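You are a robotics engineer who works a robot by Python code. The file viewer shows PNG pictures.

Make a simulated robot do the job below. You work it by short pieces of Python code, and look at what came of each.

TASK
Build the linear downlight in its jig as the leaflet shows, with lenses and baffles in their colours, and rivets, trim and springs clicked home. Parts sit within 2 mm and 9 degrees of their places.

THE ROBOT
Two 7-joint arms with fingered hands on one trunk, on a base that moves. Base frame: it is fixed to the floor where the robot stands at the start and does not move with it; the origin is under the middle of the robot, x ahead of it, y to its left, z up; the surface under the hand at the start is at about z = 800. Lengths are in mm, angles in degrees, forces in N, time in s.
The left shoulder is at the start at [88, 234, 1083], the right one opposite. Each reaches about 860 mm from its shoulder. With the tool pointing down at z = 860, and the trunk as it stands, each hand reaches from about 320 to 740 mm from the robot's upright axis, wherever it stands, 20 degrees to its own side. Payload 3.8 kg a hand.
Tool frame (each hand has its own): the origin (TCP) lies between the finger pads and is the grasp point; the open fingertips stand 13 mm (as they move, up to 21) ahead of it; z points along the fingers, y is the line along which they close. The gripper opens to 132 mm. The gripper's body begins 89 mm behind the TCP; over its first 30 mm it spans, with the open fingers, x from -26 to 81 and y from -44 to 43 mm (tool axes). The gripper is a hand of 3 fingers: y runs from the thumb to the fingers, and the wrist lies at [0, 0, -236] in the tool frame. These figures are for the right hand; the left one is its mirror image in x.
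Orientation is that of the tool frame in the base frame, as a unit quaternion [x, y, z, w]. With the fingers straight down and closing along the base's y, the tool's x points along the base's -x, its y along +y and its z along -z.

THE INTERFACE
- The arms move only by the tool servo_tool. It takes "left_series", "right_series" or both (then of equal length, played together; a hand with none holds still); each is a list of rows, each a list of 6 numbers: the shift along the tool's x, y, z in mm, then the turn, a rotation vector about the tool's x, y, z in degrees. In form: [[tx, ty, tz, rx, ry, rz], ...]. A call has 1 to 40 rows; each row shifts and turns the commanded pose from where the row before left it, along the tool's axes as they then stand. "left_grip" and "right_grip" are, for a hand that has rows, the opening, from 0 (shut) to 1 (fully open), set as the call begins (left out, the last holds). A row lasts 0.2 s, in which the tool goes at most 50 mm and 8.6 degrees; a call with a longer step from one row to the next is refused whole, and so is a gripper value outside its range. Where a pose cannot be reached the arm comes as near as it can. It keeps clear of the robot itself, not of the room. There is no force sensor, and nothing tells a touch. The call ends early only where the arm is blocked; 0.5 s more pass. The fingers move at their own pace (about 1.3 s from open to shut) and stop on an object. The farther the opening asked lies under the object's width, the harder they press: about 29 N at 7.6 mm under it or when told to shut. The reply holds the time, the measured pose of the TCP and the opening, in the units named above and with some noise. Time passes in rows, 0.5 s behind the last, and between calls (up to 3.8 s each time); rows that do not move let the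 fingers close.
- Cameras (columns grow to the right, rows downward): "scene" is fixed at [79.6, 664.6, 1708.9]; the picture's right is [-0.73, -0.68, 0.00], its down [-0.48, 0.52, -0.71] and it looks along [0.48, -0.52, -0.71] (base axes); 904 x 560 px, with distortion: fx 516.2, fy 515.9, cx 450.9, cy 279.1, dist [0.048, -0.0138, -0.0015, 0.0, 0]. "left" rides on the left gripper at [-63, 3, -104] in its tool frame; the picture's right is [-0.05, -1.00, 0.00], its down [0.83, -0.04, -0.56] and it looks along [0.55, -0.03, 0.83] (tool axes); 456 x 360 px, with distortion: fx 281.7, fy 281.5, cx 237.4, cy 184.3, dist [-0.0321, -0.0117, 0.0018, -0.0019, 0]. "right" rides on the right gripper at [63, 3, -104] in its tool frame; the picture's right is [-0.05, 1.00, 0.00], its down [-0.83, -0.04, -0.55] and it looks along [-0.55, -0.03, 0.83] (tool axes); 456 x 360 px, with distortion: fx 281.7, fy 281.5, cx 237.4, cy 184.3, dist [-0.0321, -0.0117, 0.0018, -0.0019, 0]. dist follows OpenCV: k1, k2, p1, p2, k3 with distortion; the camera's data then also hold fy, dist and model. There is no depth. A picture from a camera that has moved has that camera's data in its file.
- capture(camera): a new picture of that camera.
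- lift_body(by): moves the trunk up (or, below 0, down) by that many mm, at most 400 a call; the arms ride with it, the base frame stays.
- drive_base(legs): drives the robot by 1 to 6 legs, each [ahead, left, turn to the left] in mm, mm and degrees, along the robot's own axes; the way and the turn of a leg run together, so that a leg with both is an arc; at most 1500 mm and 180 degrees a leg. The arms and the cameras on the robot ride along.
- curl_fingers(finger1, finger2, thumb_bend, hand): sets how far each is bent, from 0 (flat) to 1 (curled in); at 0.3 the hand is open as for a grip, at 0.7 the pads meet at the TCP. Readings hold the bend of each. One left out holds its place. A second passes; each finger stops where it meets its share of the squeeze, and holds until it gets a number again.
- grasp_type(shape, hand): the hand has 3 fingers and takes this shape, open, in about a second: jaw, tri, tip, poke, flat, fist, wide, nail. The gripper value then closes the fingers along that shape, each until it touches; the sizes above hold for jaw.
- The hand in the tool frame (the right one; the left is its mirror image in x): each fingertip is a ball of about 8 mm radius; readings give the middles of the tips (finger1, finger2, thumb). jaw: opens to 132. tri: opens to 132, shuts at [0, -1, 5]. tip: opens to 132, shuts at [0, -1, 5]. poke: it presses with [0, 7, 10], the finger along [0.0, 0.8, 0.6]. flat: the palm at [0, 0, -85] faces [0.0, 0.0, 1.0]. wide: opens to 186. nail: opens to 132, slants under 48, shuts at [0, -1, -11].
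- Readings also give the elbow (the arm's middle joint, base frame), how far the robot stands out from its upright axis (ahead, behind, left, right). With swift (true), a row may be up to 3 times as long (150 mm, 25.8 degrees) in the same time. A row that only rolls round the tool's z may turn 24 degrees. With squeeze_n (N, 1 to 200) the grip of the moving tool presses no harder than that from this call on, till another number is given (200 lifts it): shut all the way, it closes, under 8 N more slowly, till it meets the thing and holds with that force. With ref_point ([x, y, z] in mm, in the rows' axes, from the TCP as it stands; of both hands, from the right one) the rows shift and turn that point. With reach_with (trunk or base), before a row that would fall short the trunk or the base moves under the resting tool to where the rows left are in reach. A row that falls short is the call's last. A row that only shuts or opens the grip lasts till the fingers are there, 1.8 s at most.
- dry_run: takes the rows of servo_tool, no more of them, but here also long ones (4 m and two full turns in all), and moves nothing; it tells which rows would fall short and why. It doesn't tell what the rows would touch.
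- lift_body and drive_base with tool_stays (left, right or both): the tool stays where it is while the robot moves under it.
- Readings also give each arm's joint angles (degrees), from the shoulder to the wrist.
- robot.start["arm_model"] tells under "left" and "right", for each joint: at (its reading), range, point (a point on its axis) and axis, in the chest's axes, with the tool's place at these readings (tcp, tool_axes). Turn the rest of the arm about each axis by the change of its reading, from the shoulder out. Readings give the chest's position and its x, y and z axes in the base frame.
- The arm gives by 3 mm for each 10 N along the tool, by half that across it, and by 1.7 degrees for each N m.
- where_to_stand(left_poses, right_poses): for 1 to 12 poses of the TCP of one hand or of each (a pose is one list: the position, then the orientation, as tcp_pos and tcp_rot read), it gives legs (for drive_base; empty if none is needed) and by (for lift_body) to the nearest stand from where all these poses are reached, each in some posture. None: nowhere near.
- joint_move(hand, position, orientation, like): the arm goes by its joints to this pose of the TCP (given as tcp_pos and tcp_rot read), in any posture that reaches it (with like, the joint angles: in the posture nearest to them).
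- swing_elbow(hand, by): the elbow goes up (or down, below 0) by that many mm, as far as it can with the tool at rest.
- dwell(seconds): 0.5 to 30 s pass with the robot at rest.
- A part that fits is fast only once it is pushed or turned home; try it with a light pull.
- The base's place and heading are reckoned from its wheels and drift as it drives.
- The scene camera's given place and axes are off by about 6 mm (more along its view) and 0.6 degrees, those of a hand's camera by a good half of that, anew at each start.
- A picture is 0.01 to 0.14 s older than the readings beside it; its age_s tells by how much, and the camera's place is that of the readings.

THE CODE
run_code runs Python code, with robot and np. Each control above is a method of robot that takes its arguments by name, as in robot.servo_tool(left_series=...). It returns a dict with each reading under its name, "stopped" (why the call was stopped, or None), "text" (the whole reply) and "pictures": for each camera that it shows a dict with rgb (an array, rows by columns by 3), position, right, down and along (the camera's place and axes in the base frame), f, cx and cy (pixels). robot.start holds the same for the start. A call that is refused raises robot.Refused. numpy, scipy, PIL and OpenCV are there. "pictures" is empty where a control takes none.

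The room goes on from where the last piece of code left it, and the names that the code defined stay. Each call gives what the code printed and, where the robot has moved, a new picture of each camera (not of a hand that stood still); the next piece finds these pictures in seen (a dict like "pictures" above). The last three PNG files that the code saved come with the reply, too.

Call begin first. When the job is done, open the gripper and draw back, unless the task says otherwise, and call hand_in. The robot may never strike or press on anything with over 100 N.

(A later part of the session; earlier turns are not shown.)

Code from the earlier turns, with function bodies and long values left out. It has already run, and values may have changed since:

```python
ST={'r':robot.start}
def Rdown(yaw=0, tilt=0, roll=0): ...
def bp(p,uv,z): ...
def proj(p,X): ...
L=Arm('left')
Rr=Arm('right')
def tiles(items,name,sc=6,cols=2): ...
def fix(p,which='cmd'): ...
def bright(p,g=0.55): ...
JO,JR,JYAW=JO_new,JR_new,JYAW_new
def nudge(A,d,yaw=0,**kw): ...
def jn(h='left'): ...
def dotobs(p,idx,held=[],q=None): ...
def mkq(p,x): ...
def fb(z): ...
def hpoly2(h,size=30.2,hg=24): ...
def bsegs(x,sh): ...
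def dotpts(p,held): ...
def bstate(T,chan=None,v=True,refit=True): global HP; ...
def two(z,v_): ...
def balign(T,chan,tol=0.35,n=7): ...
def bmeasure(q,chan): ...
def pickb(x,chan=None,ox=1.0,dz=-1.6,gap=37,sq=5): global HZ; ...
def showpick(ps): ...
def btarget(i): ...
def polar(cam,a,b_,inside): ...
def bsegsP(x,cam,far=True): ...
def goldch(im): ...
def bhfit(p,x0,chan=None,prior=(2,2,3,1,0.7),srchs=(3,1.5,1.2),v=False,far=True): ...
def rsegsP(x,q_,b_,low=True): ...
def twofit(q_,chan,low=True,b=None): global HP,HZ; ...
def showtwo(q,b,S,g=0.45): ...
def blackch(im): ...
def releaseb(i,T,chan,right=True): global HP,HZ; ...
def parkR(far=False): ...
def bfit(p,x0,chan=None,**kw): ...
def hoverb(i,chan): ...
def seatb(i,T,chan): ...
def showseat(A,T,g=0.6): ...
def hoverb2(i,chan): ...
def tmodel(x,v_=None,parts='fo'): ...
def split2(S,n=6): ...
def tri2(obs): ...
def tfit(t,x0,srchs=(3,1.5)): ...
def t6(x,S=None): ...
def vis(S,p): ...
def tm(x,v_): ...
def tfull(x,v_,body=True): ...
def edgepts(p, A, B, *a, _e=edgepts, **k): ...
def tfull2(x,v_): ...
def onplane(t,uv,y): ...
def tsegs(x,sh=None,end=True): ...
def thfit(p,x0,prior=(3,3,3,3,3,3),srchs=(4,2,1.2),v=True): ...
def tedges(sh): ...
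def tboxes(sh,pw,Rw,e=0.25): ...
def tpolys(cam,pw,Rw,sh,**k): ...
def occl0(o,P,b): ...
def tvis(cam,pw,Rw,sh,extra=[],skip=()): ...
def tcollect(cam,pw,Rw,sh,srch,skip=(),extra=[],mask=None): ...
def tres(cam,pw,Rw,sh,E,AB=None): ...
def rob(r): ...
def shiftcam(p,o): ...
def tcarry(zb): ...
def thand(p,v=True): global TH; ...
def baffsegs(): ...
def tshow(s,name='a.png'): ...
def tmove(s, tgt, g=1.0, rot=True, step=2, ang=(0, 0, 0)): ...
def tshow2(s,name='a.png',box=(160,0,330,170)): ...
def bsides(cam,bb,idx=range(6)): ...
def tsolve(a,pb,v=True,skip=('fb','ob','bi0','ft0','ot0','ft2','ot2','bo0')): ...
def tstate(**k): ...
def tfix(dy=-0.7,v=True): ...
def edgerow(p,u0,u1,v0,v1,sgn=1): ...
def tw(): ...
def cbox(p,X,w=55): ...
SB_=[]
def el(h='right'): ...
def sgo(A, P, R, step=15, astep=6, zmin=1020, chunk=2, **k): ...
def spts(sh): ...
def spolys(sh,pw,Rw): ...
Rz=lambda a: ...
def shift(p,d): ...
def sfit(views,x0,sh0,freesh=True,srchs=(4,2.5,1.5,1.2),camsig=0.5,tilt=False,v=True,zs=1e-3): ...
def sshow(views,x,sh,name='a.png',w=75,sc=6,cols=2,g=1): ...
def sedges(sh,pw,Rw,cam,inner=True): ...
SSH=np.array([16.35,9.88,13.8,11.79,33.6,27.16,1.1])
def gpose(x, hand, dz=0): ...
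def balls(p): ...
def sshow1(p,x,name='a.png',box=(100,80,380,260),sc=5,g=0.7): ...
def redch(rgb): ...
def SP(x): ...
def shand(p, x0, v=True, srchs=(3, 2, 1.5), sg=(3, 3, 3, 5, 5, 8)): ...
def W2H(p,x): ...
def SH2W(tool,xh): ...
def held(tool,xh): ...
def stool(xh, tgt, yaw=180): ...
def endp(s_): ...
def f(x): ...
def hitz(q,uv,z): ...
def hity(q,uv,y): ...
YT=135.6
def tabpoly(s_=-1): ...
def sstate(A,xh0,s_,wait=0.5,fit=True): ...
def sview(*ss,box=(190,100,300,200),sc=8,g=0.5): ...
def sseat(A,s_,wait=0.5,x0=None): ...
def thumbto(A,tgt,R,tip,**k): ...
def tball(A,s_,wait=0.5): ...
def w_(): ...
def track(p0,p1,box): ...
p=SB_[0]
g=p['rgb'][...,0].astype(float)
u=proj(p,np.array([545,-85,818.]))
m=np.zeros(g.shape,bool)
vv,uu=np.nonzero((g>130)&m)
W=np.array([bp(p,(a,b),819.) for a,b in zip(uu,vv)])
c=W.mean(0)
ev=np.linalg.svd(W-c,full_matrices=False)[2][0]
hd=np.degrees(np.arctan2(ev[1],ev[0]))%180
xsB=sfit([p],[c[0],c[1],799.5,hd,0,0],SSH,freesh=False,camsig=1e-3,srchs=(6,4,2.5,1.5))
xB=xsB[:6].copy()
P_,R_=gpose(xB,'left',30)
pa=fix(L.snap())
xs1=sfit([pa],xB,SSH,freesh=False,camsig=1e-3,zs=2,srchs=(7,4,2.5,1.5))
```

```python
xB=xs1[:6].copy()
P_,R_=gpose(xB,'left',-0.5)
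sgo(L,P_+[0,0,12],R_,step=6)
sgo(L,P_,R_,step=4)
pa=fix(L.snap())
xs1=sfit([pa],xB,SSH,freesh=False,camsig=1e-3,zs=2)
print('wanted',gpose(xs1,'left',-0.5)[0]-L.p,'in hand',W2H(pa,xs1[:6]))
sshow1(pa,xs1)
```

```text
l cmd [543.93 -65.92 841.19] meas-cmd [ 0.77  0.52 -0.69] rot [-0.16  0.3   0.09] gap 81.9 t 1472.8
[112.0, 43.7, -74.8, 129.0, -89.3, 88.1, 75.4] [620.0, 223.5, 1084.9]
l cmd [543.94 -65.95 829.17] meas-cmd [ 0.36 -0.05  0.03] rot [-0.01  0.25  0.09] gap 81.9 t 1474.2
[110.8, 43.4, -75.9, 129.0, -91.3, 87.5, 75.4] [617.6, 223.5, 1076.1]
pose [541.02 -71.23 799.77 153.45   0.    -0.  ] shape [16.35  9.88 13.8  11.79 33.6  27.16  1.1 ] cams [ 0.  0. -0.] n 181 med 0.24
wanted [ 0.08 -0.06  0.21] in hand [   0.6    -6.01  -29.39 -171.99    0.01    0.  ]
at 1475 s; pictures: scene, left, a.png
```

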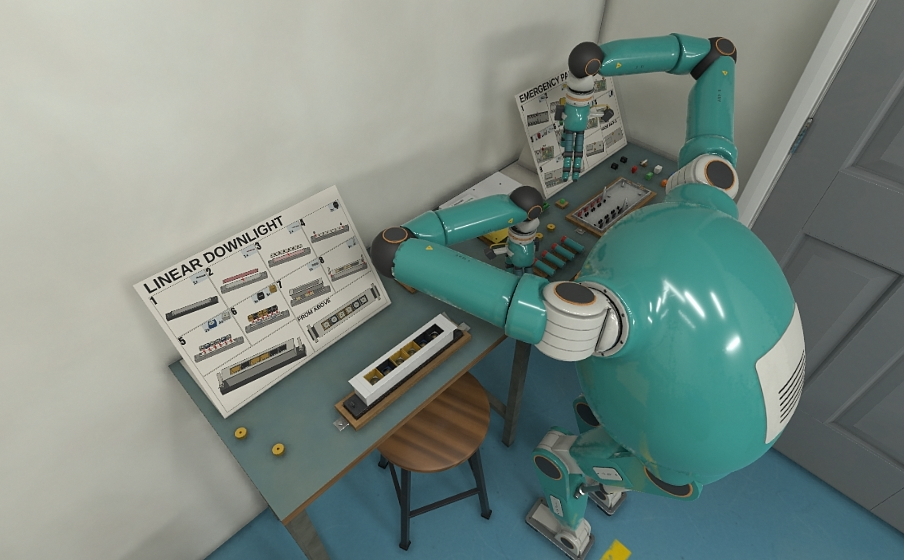

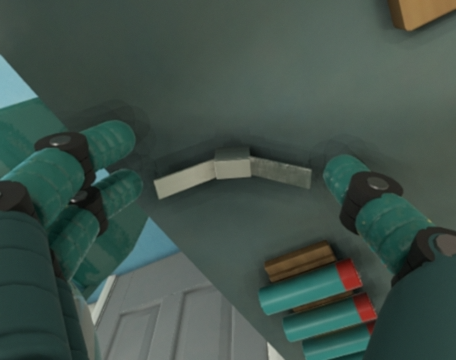

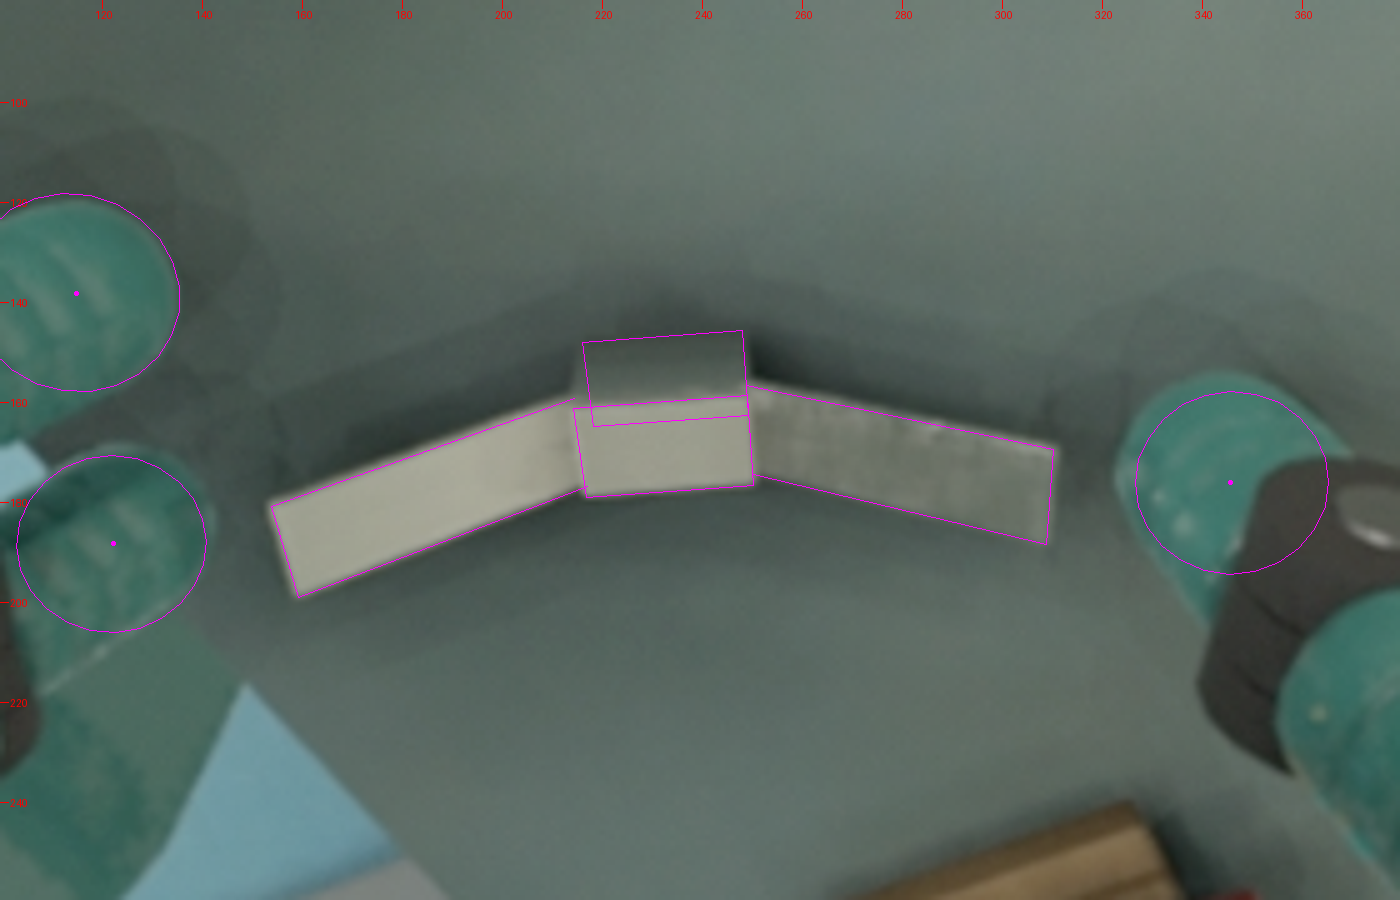

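```python
L.go(L.p+L.R.apply([1.2,0,0]),q=True,learn=False,step=1)
pa=fix(L.snap());xs1=sfit([pa],xs1[:6],SSH,freesh=False,camsig=1e-3,zs=2);xh0=W2H(pa,xs1[:6]);print(xh0)
L.grip(72,3,squeeze_n=5);L.grip(61,5,squeeze_n=5)
imgs=[fix(L.snap())]
for dz in (3,7):
    L.go(L.p+[0,0,dz],q=True,learn=False,step=1.5);imgs.append(fix(L.snap()))
xh0[3]%=360
xhs=[shand(p,xh0) for p in imgs]
tiles([(bright(p,0.7),(120,110,350,230)) for p in [pa]+imgs],'a.png',4,2)
```

```text
pose [540.92 -71.61 799.46 153.51   0.    -0.  ] shape [16.35  9.88 13.8  11.79 33.6  27.16  1.1 ] cams [0. 0. 0.] n 182 med 0.24
[   0.73   -5.18  -29.71 -171.94    0.01    0.  ]
gap 71.8 [[-12.5, 42.9, 4.9], [12.0, 43.0, 4.9], [0.0, -46.6, 3.6]]
gap 60.4 [[-11.8, 36.4, 5.3], [12.4, 40.8, 4.7], [-0.5, -39.3, 4.3]]
in hand [ -1.    -5.75 -29.53 188.48   0.53  -0.48] n 183 [('ws', -0.12), ('ws', 0.15), ('we', -0.02), ('be', -0.53), ('ws', 0.1), ('ws', -0.05), ('we', -0.01), ('be', 0.89), ('bs', 0.13), ('bs', -0.27)]
in hand [ -1.04  -5.78 -29.62 188.52   0.53  -0.57] n 183 [('ws', -0.13), ('ws', 0.15), ('we', -0.01), ('be', -0.43), ('ws', 0.08), ('ws', -0.05), ('we', -0.01), ('be', 1.05), ('bs', 0.16), ('bs', -0.28)]
in hand [ -1.03  -5.65 -29.57 188.59   0.62  -0.94] n 178 [('ws', -0.15), ('ws', 0.17), ('we', -0.04), ('be', -0.46), ('ws', 0.09), ('ws', -0.01), ('we', -0.03), ('be', 1.04), ('bs', 0.21), ('bs', -0.27)]
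at 1482 s; pictures: scene, left, a.png
```

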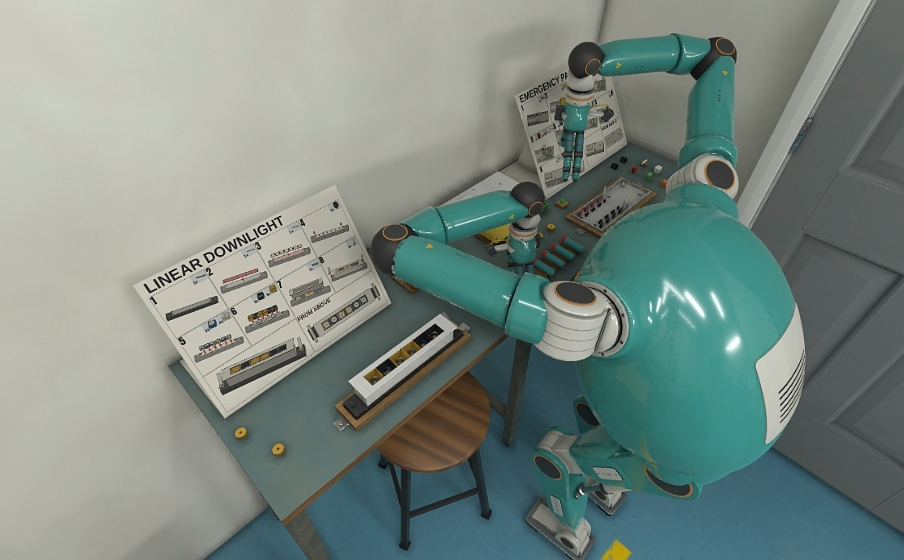

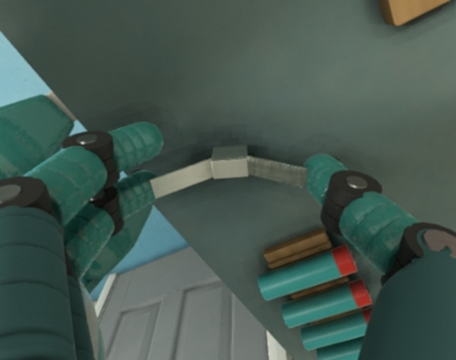

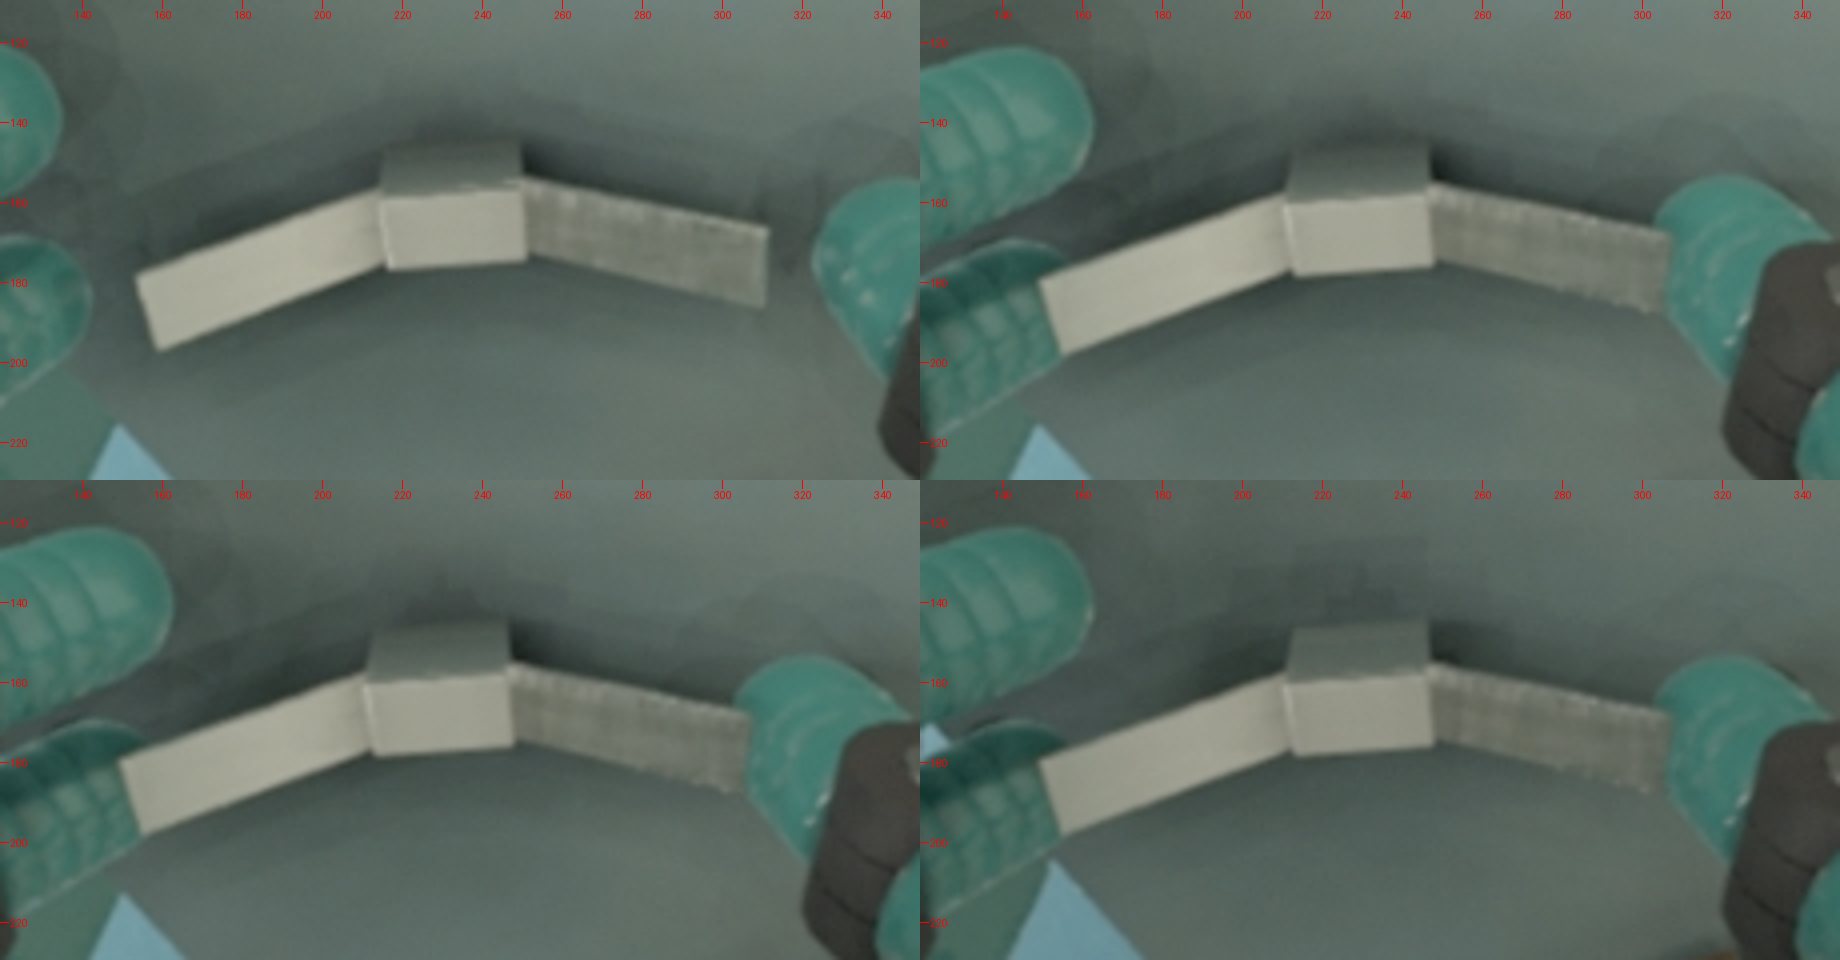

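```python
XL=np.array([-1.03,-5.75,-29.57,188.5,0.3,-0.3])
P_,R_=stool(XL,[0,YT,30])
L.go(L.p+[10,5,30],q=True,step=6)
sgo(L,[635,30,935],Rdown(68),step=12,chunk=4)
sgo(L,[640,250,935],R_,step=15,chunk=4)
sgo(L,[P_[0]+40,P_[1]+12,930],R_,step=15,chunk=4)
sgo(L,P_+[0,5,20],R_,step=10,chunk=4)
sgo(L,P_,R_,step=6,chunk=4)
s=sstate(L,XL,1)
sview(s,box=(180,90,290,200),g=0.45)
```

```text
l cmd [634.99  30.04 934.93] meas-cmd [-0.79  0.96 -1.43] rot [-0.07  0.09 -0.08] gap 60.5 t 1487.7
[115.2, 64.4, -66.0, 120.1, -76.2, 95.1, 61.0] [569.6, 320.0, 1135.1]
l cmd [639.98 250.03 934.9 ] meas-cmd [ 0.12 -0.23 -1.2 ] rot [-0.23  0.08  0.07] gap 60.5 t 1492.7
[100.6, 100.3, -62.1, 119.4, -73.9, 91.1, 34.2] [409.5, 442.2, 1156.8]
l cmd [617.06 421.22 929.83] meas-cmd [-0.16  0.28 -1.73] rot [-0.31  0.02 -0.01] gap 60.5 t 1496.5
[93.7, 118.2, -68.7, 104.6, -70.8, 85.3, 0.0] [319.8, 456.4, 1181.2]
l cmd [577.05 414.16 911.08] meas-cmd [-0.65  0.04 -1.48] rot [-0.15  0.    0.08] gap 60.5 t 1498.7
[96.0, 124.8, -75.5, 113.7, -71.0, 80.0, 1.0] [282.3, 448.9, 1187.9]
l cmd [577.04 409.19 891.15] meas-cmd [-0.04  0.01 -0.05] rot [-0.23  0.09  0.08] gap 60.5 t 1499.9
[94.4, 124.0, -77.1, 115.2, -72.3, 76.5, 2.3] [285.5, 446.6, 1186.8]
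foot [-0.26 -0.63 29.52] ang [179.99   0.28  -0.28] | off [-0.24 -0.62 -0.42] meas-cmd [-0.04  0.01 -0.15] 
    fit-xh [-0.44  0.06 -0.2  -0.96 -1.49 -1.51] -> foot [-0.68 -0.5  29.32]
at 1500 s; pictures: scene, left, a.png
```

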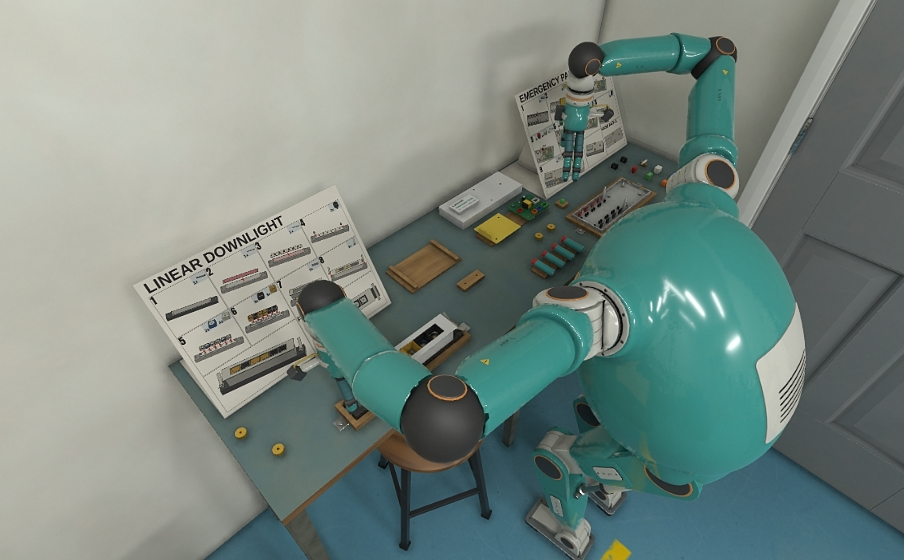

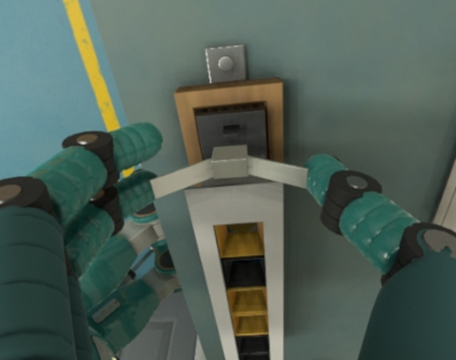

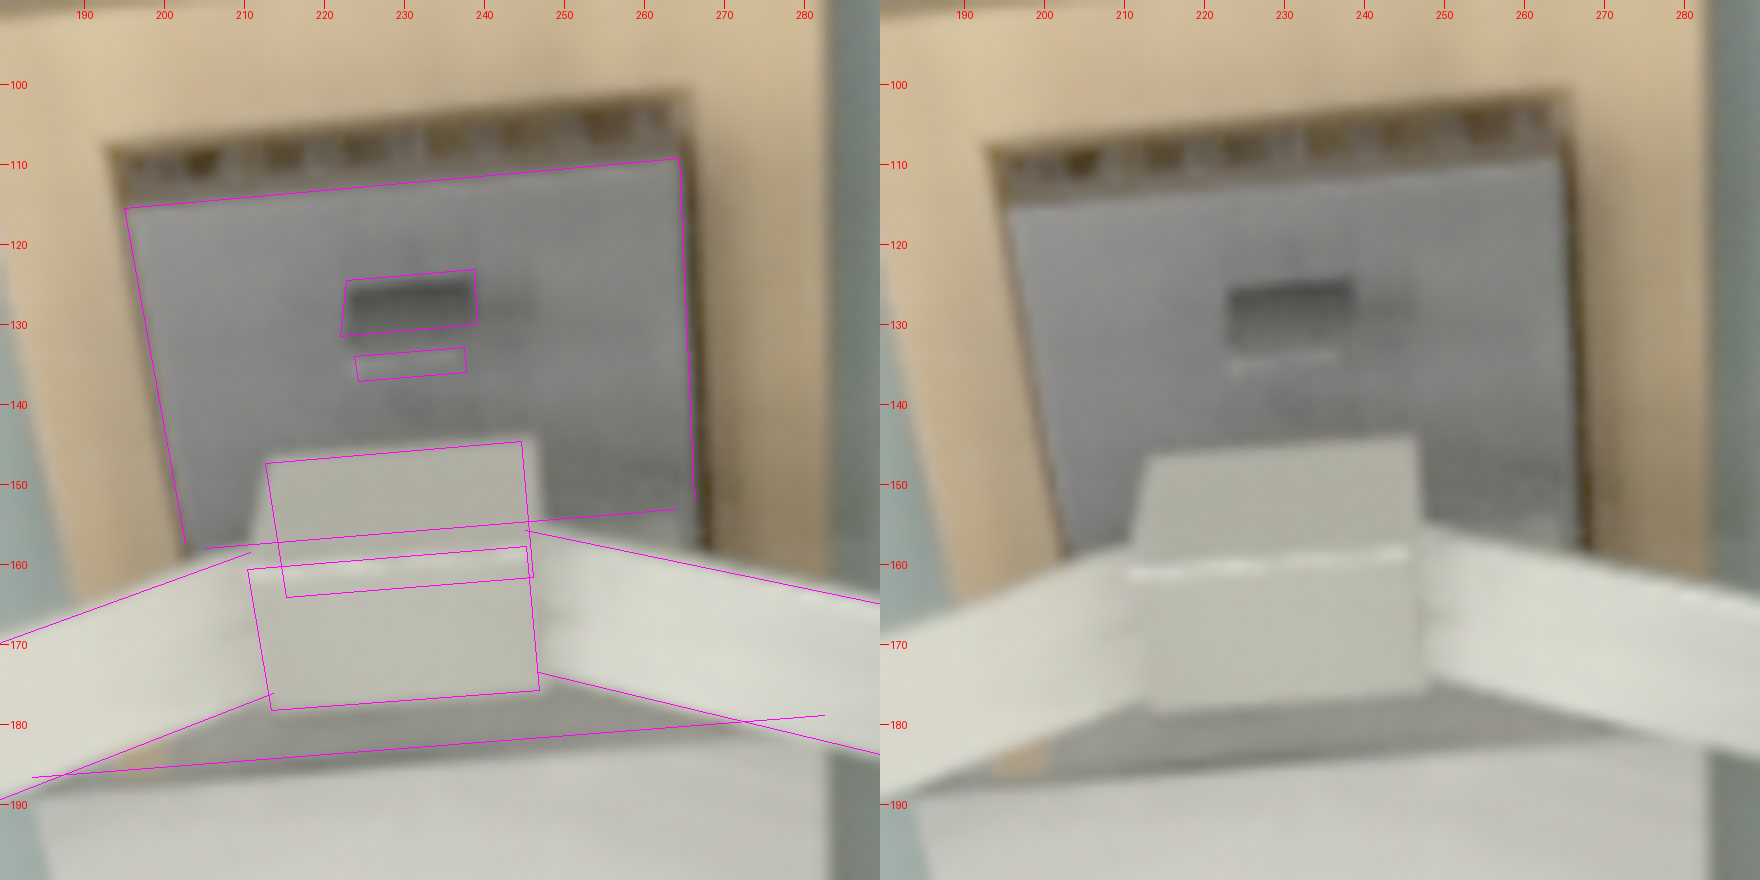

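```python
XL=XL+[0.4,0.35,0,0,0,0]
TY=-0.3
s=sstate(L,XL,1,0)
nudge(L,[-s['j'][0]*0.8,(TY-s['j'][1])*0.8,14-s['j'][2]],step=3)
s=sstate(L,XL,1)
nudge(L,[-s['j'][0]*0.7,(TY-s['j'][1])*0.7,9-s['j'][2]],step=1.5)
s=sstate(L,XL,1)
sview(s,box=(180,95,290,195),g=0.5)
```

```text
foot [ 0.25 -0.35 29.42] ang [179.93   0.29  -0.29] | off [-0.18 -0.64 -0.52] meas-cmd [-0.04  0.01 -0.15] 
    fit-xh [-0.82 -0.26 -0.17 -0.9  -1.4  -1.52] -> foot [-0.59 -0.49 29.25]
foot [-0.17 -0.78 13.37] ang [179.8    0.29  -0.29] | off [-0.41 -1.1  -1.15] meas-cmd [-0.24 -0.25 -0.03] 
    fit-xh [-0.71 -0.24 -0.09 -0.77 -1.02 -1.39] -> foot [-0.91 -0.91 13.28]
foot [ 0.42 -0.01  8.93] ang [179.78   0.29  -0.3 ] | off [ 0.09 -0.7  -1.22] meas-cmd [ 1.13  0.42 -1.26] 
    fit-xh [-0.69 -0.21 -0.06 -0.73 -0.95 -1.44] -> foot [-0.29 -0.12  8.87]
at 1504 s; pictures: scene, left, a.png
```

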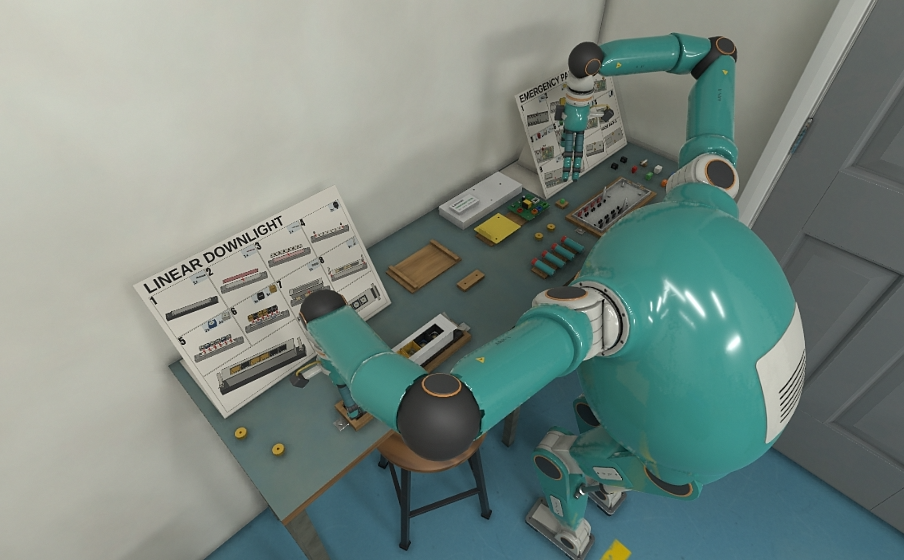

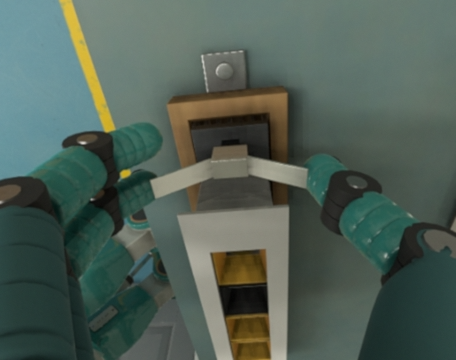

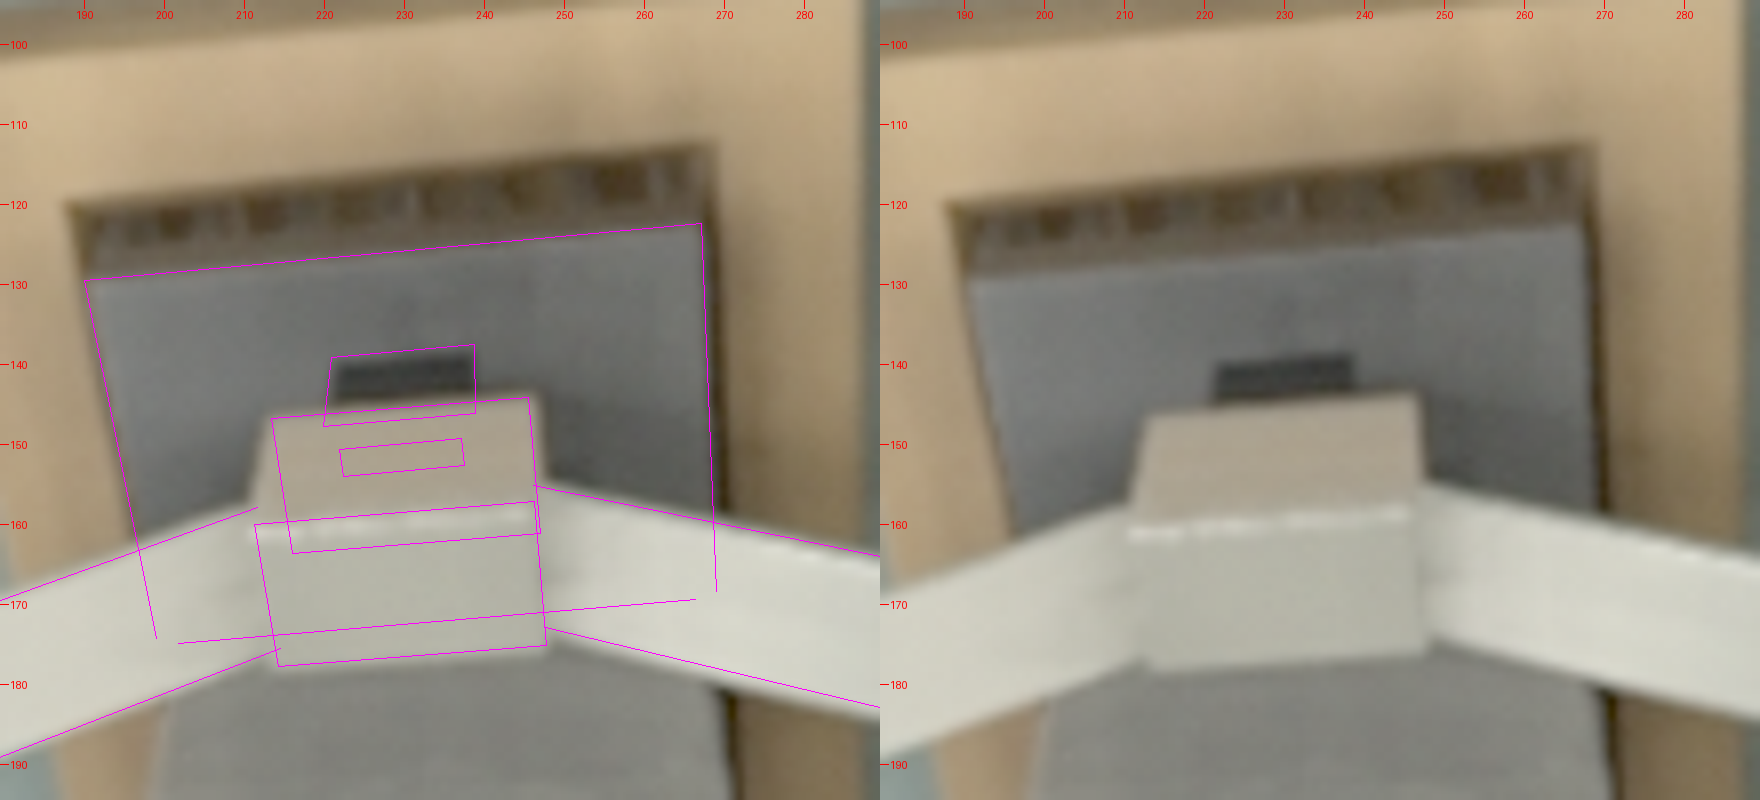

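```python
ref=s['xf'].copy();log=[]
nudge(L,[-0.3,-0.4,-2.0],step=1)
for k in range(7):
    s=sstate(L,XL,1);log.append(s);d=s['xf']-ref
    if abs(d[:3]).max()>0.8 or abs(d[5])>2.5 or s['j'][2]<-3.2: print('stop',d);break
    nudge(L,[0,0,-2.0],step=1)
sview(log[min(1,len(log)-1)],s,box=(180,105,290,195))
```

```text
foot [ 0.3  -0.48  6.65] ang [179.82   0.29  -0.3 ] | off [ 0.26 -0.77 -1.5 ] meas-cmd [ 0.65  0.21 -1.56] 
    fit-xh [-0.63 -0.15 -0.02 -0.67 -0.8  -1.47] -> foot [-0.35 -0.53  6.63]
foot [-0.3  -1.23  4.24] ang [179.8    0.28  -0.29] | off [-0.37 -1.49 -1.91] meas-cmd [ 0.55 -1.89 -2.86] 
    fit-xh [-0.56 -0.09  0.05 -0.52 -0.56 -1.44] -> foot [-0.86 -1.24  4.28]
foot [-0.25 -1.12  2.8 ] ang [179.8    0.28  -0.3 ] | off [-0.32 -1.38 -1.35] meas-cmd [ 0.35  0.11 -1.76] 
    fit-xh [-0.57 -0.13  0.03 -0.56 -0.6  -1.34] -> foot [-0.84 -1.16  2.83]
foot [-0.22 -1.11  0.39] ang [179.77   0.29  -0.3 ] | off [-0.28 -1.37 -1.76] meas-cmd [-0.55 -0.69 -1.66] 
    fit-xh [-0.6   0.17  0.09 -0.48 -0.5  -1.97] -> foot [-0.79 -0.85  0.47]
foot [-0.13 -1.04 -1.09] ang [179.77   0.29  -0.3 ] | off [-0.19 -1.31 -1.24] meas-cmd [ 0.25 -1.09 -1.76] 
    fit-xh [-0.53 -0.05  0.07 -0.4  -0.29 -1.35] -> foot [-0.65 -1.01 -1.03]
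foot [-0.19 -1.04 -3.24] ang [179.8    0.28  -0.3 ] | off [-0.26 -1.3  -1.39] meas-cmd [-0.35 -0.09 -1.36] 
    fit-xh [-0.48 -0.16  0.09 -0.37 -0.18 -0.95] -> foot [-0.69 -1.13 -3.15]
stop [0.21 0.04 0.16 0.36 0.77 0.5 ]
at 1511 s; pictures: scene, left, a.png
```

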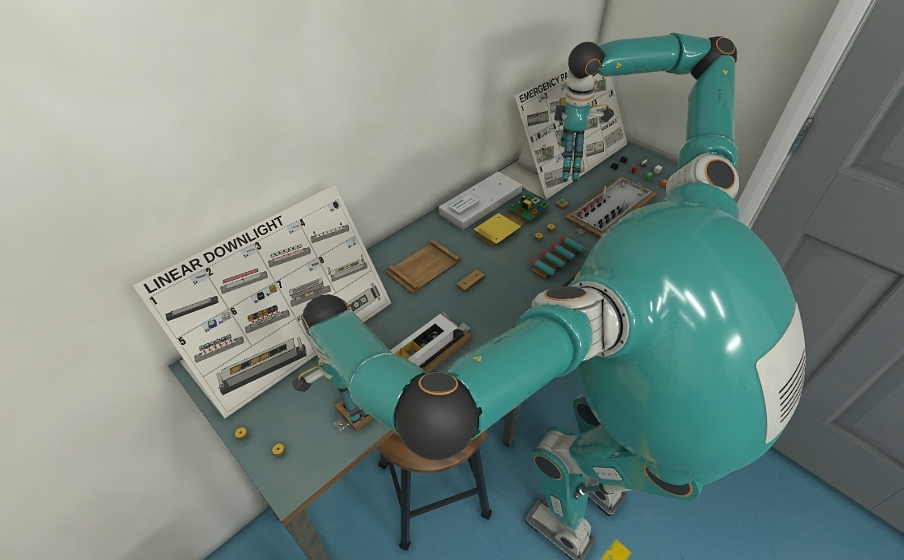

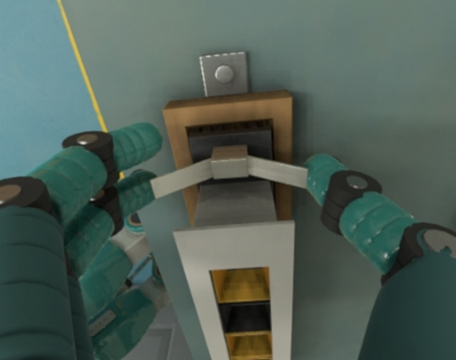

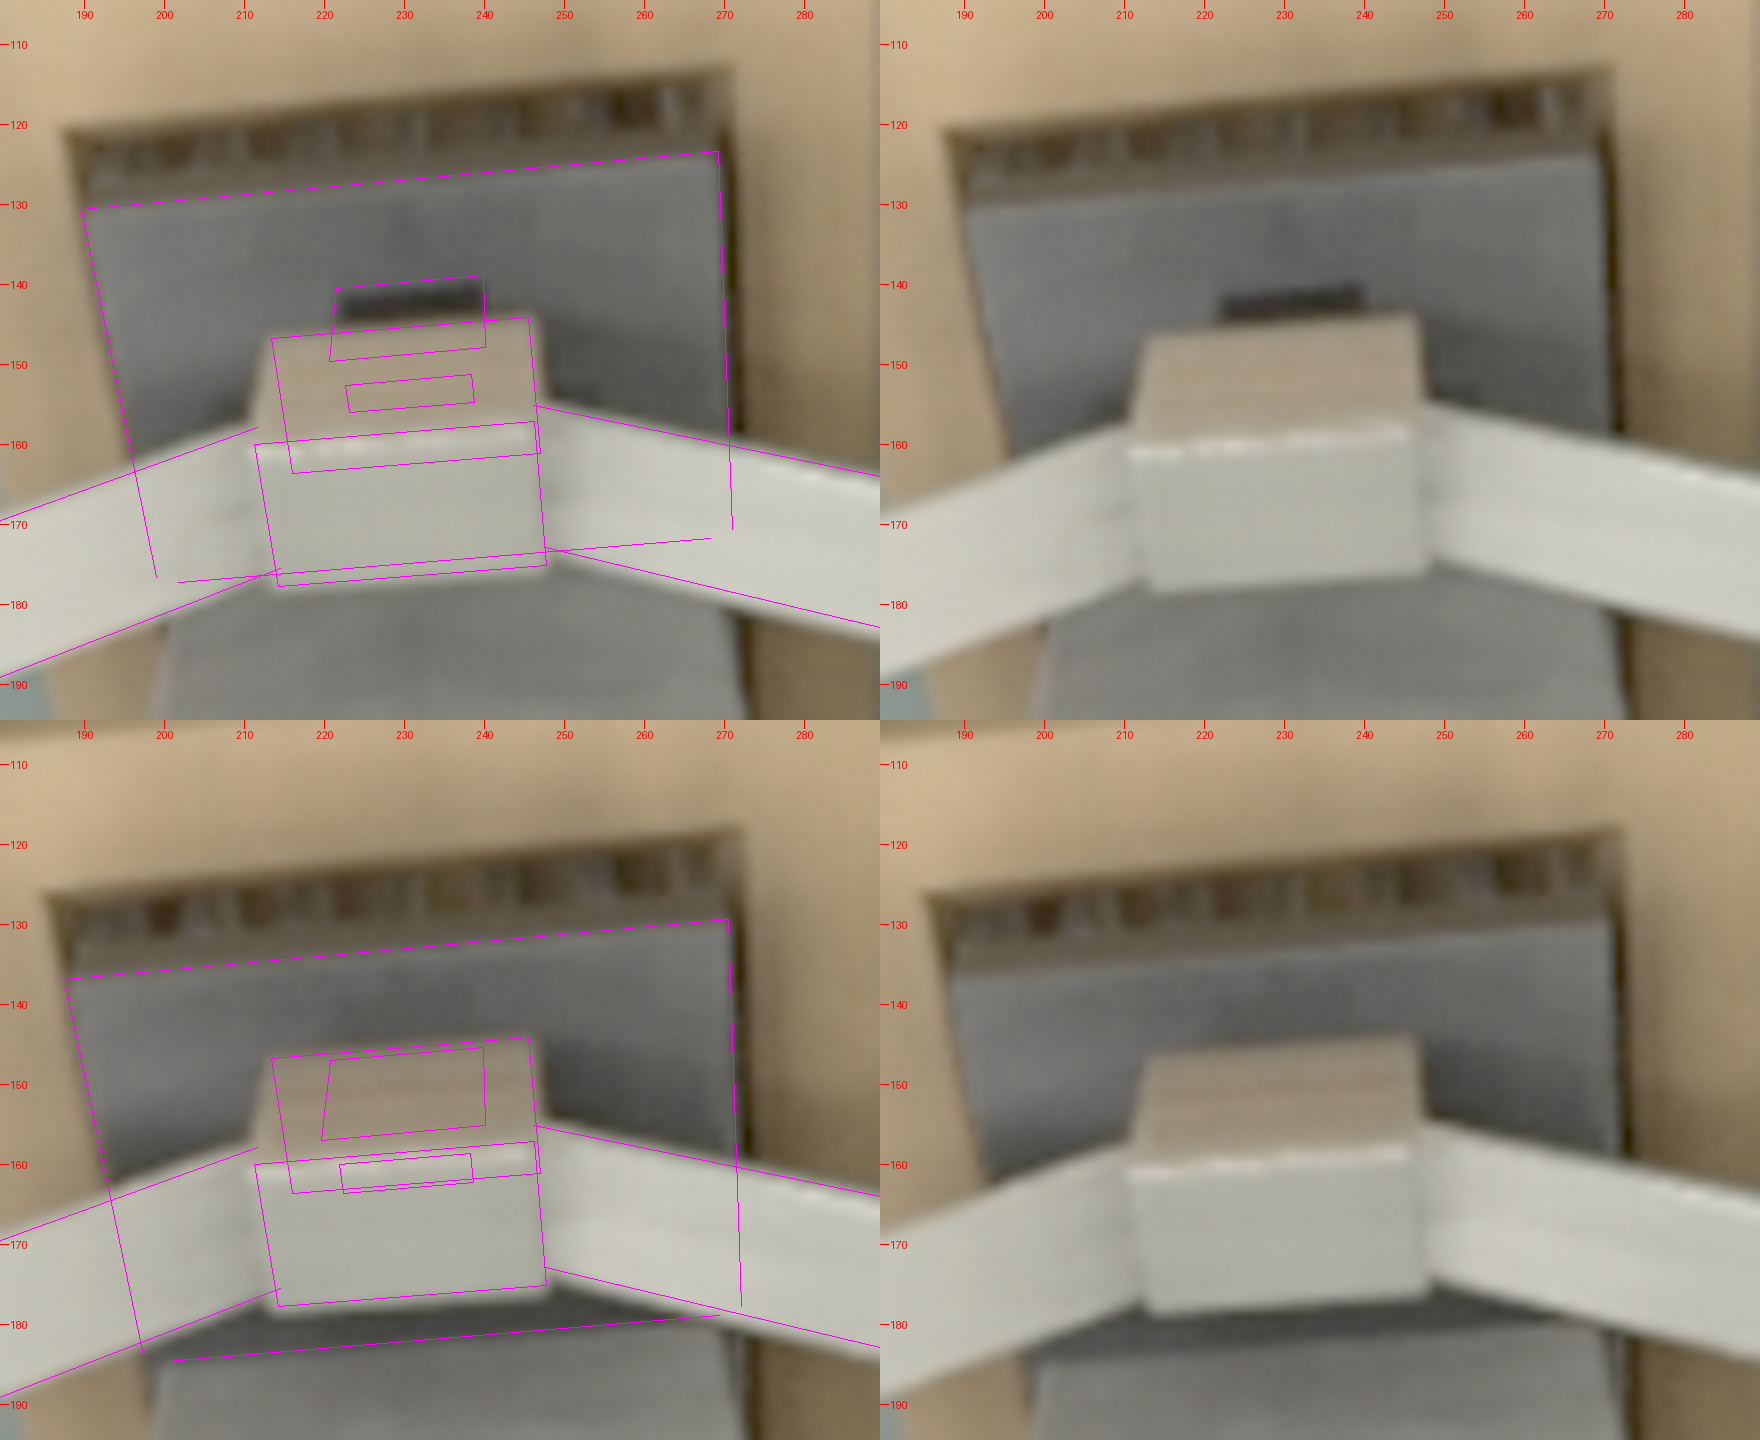

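```python
nudge(L,[0.1,0.3,-1.7],step=0.8);s=sstate(L,XL,1)
nudge(L,[0,0,max(-2,min(0,-6.4-s['j'][2]))],step=0.8);s=sstate(L,XL,1)
L.grip(70,3);L.grip(84,3)
s1=sseat(L,1)
nudge(L,[0,0,25],step=4)
s2=sseat(L,1)
sview(s1,s2,box=(135,90,325,210),sc=5)
```

```text
foot [-0.15 -0.98 -5.32] ang [179.83   0.28  -0.3 ] | off [-0.33 -1.55 -1.77] meas-cmd [-0.27 -0.99 -1.16] 
    fit-xh [-0.45 -0.29  0.07 -0.35 -0.14 -0.63] -> foot [-0.65 -1.2  -5.25]
foot [ 0.64 -0.3  -6.48] ang [179.79   0.29  -0.3 ] | off [ 0.49 -0.91 -1.85] meas-cmd [ 0.33 -0.89 -0.08] 
    fit-xh [-1.08 -0.66  0.96 -0.13 -0.77  0.2 ] -> foot [-0.53 -0.79 -5.52]
gap 69.3 [[-12.6, 43.0, 5.1], [12.1, 42.3, 5.0], [0.7, -43.6, 4.0]]
gap 82.1 [[-11.3, 49.1, 4.7], [12.6, 49.8, 4.9], [0.4, -51.1, 3.8]]
spring foot [-0.69 -0.63 -6.62] ang [178.43  -0.96  -1.65] off [ 0.47 -0.9  -1.74]
spring foot [-0.79 -0.81 -7.45] ang [178.51  -1.4   -1.74] off [-0.21 -0.31 -1.35]
at 1519 s; pictures: scene, left, a.png
```

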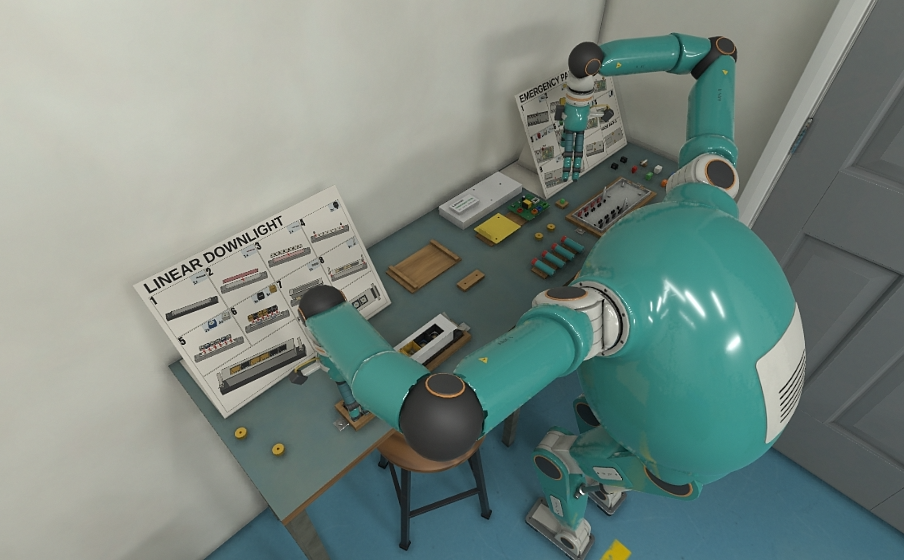

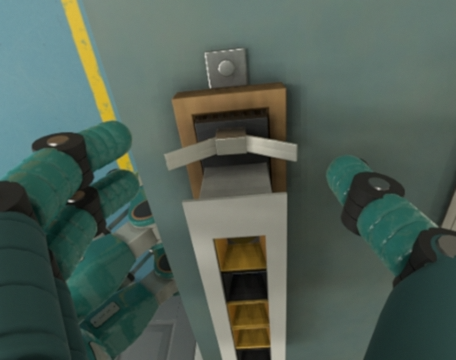

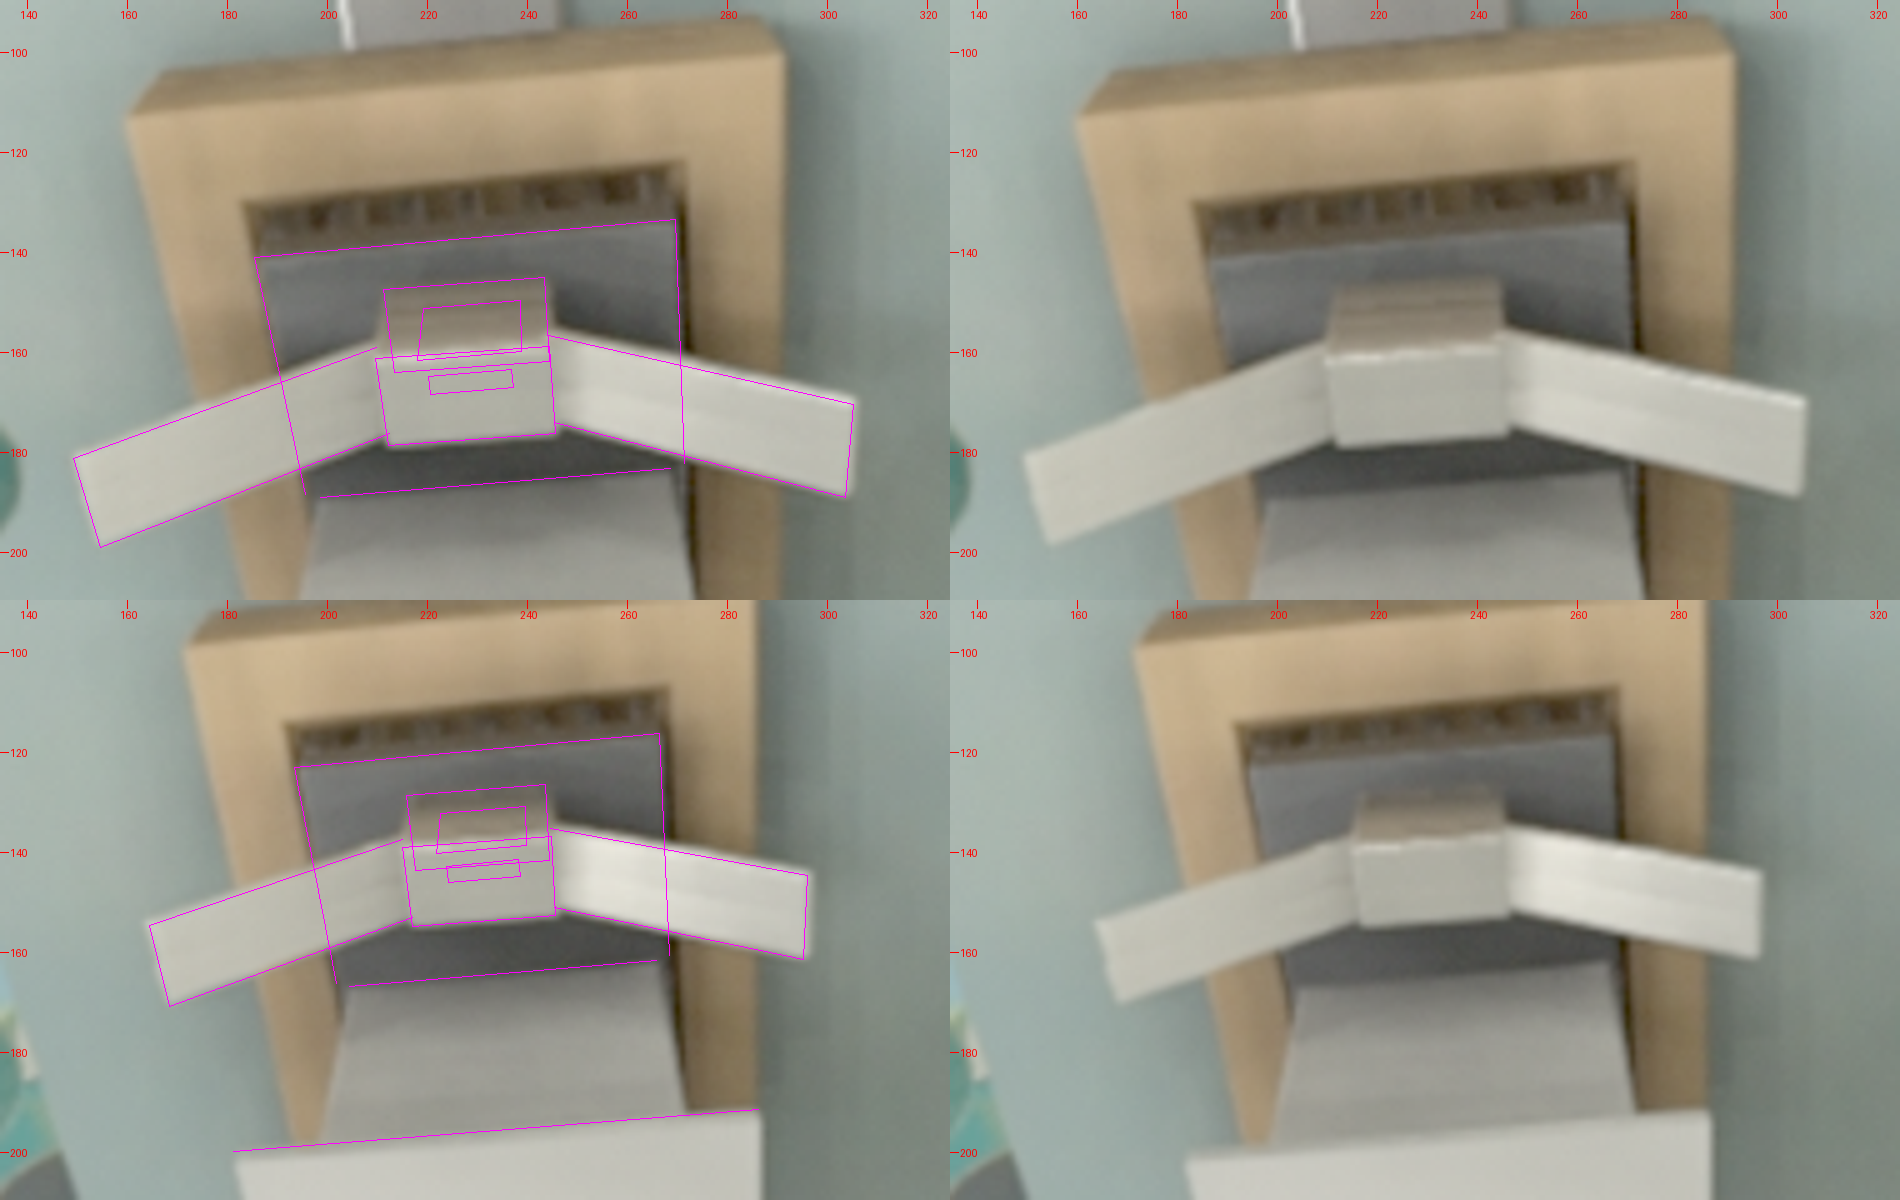

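```python
L.grip(46,4,squeeze_n=200)
tipL=np.array([0,-31.9,4.1])
RTL=Rdown(90+JYAW,6);print(RTL.apply([0,0,-100]))
thumbto(L,[0,135.3,45],RTL,tipL,step=5,astep=3,q=True);jn('left')
thumbto(L,[0,135.3,22],RTL,tipL,step=3,q=True)
q,c=tball(L,1)
tiles([(bright(q,0.6),(140,60,410,260),balls(q)+spolys(SSH,s1['pw'],s1['Rw'])+endp(1))],'a.png',5,1)
```

```text
gap 45.4 [[-12.2, 30.8, 5.7], [11.8, 31.2, 4.9], [0.4, -32.1, 4.1]]
[ 0.51 10.44 99.45]
[94.0, 129.8, -82.1, 117.2, -66.1, 72.0, 3.8] [254.8, 446.7, 1196.3]
thumb ball [ -0.03 135.61  22.53] off [-0.13 -0.8  -1.1 ]
at 1525 s; pictures: scene, left, a.png
```

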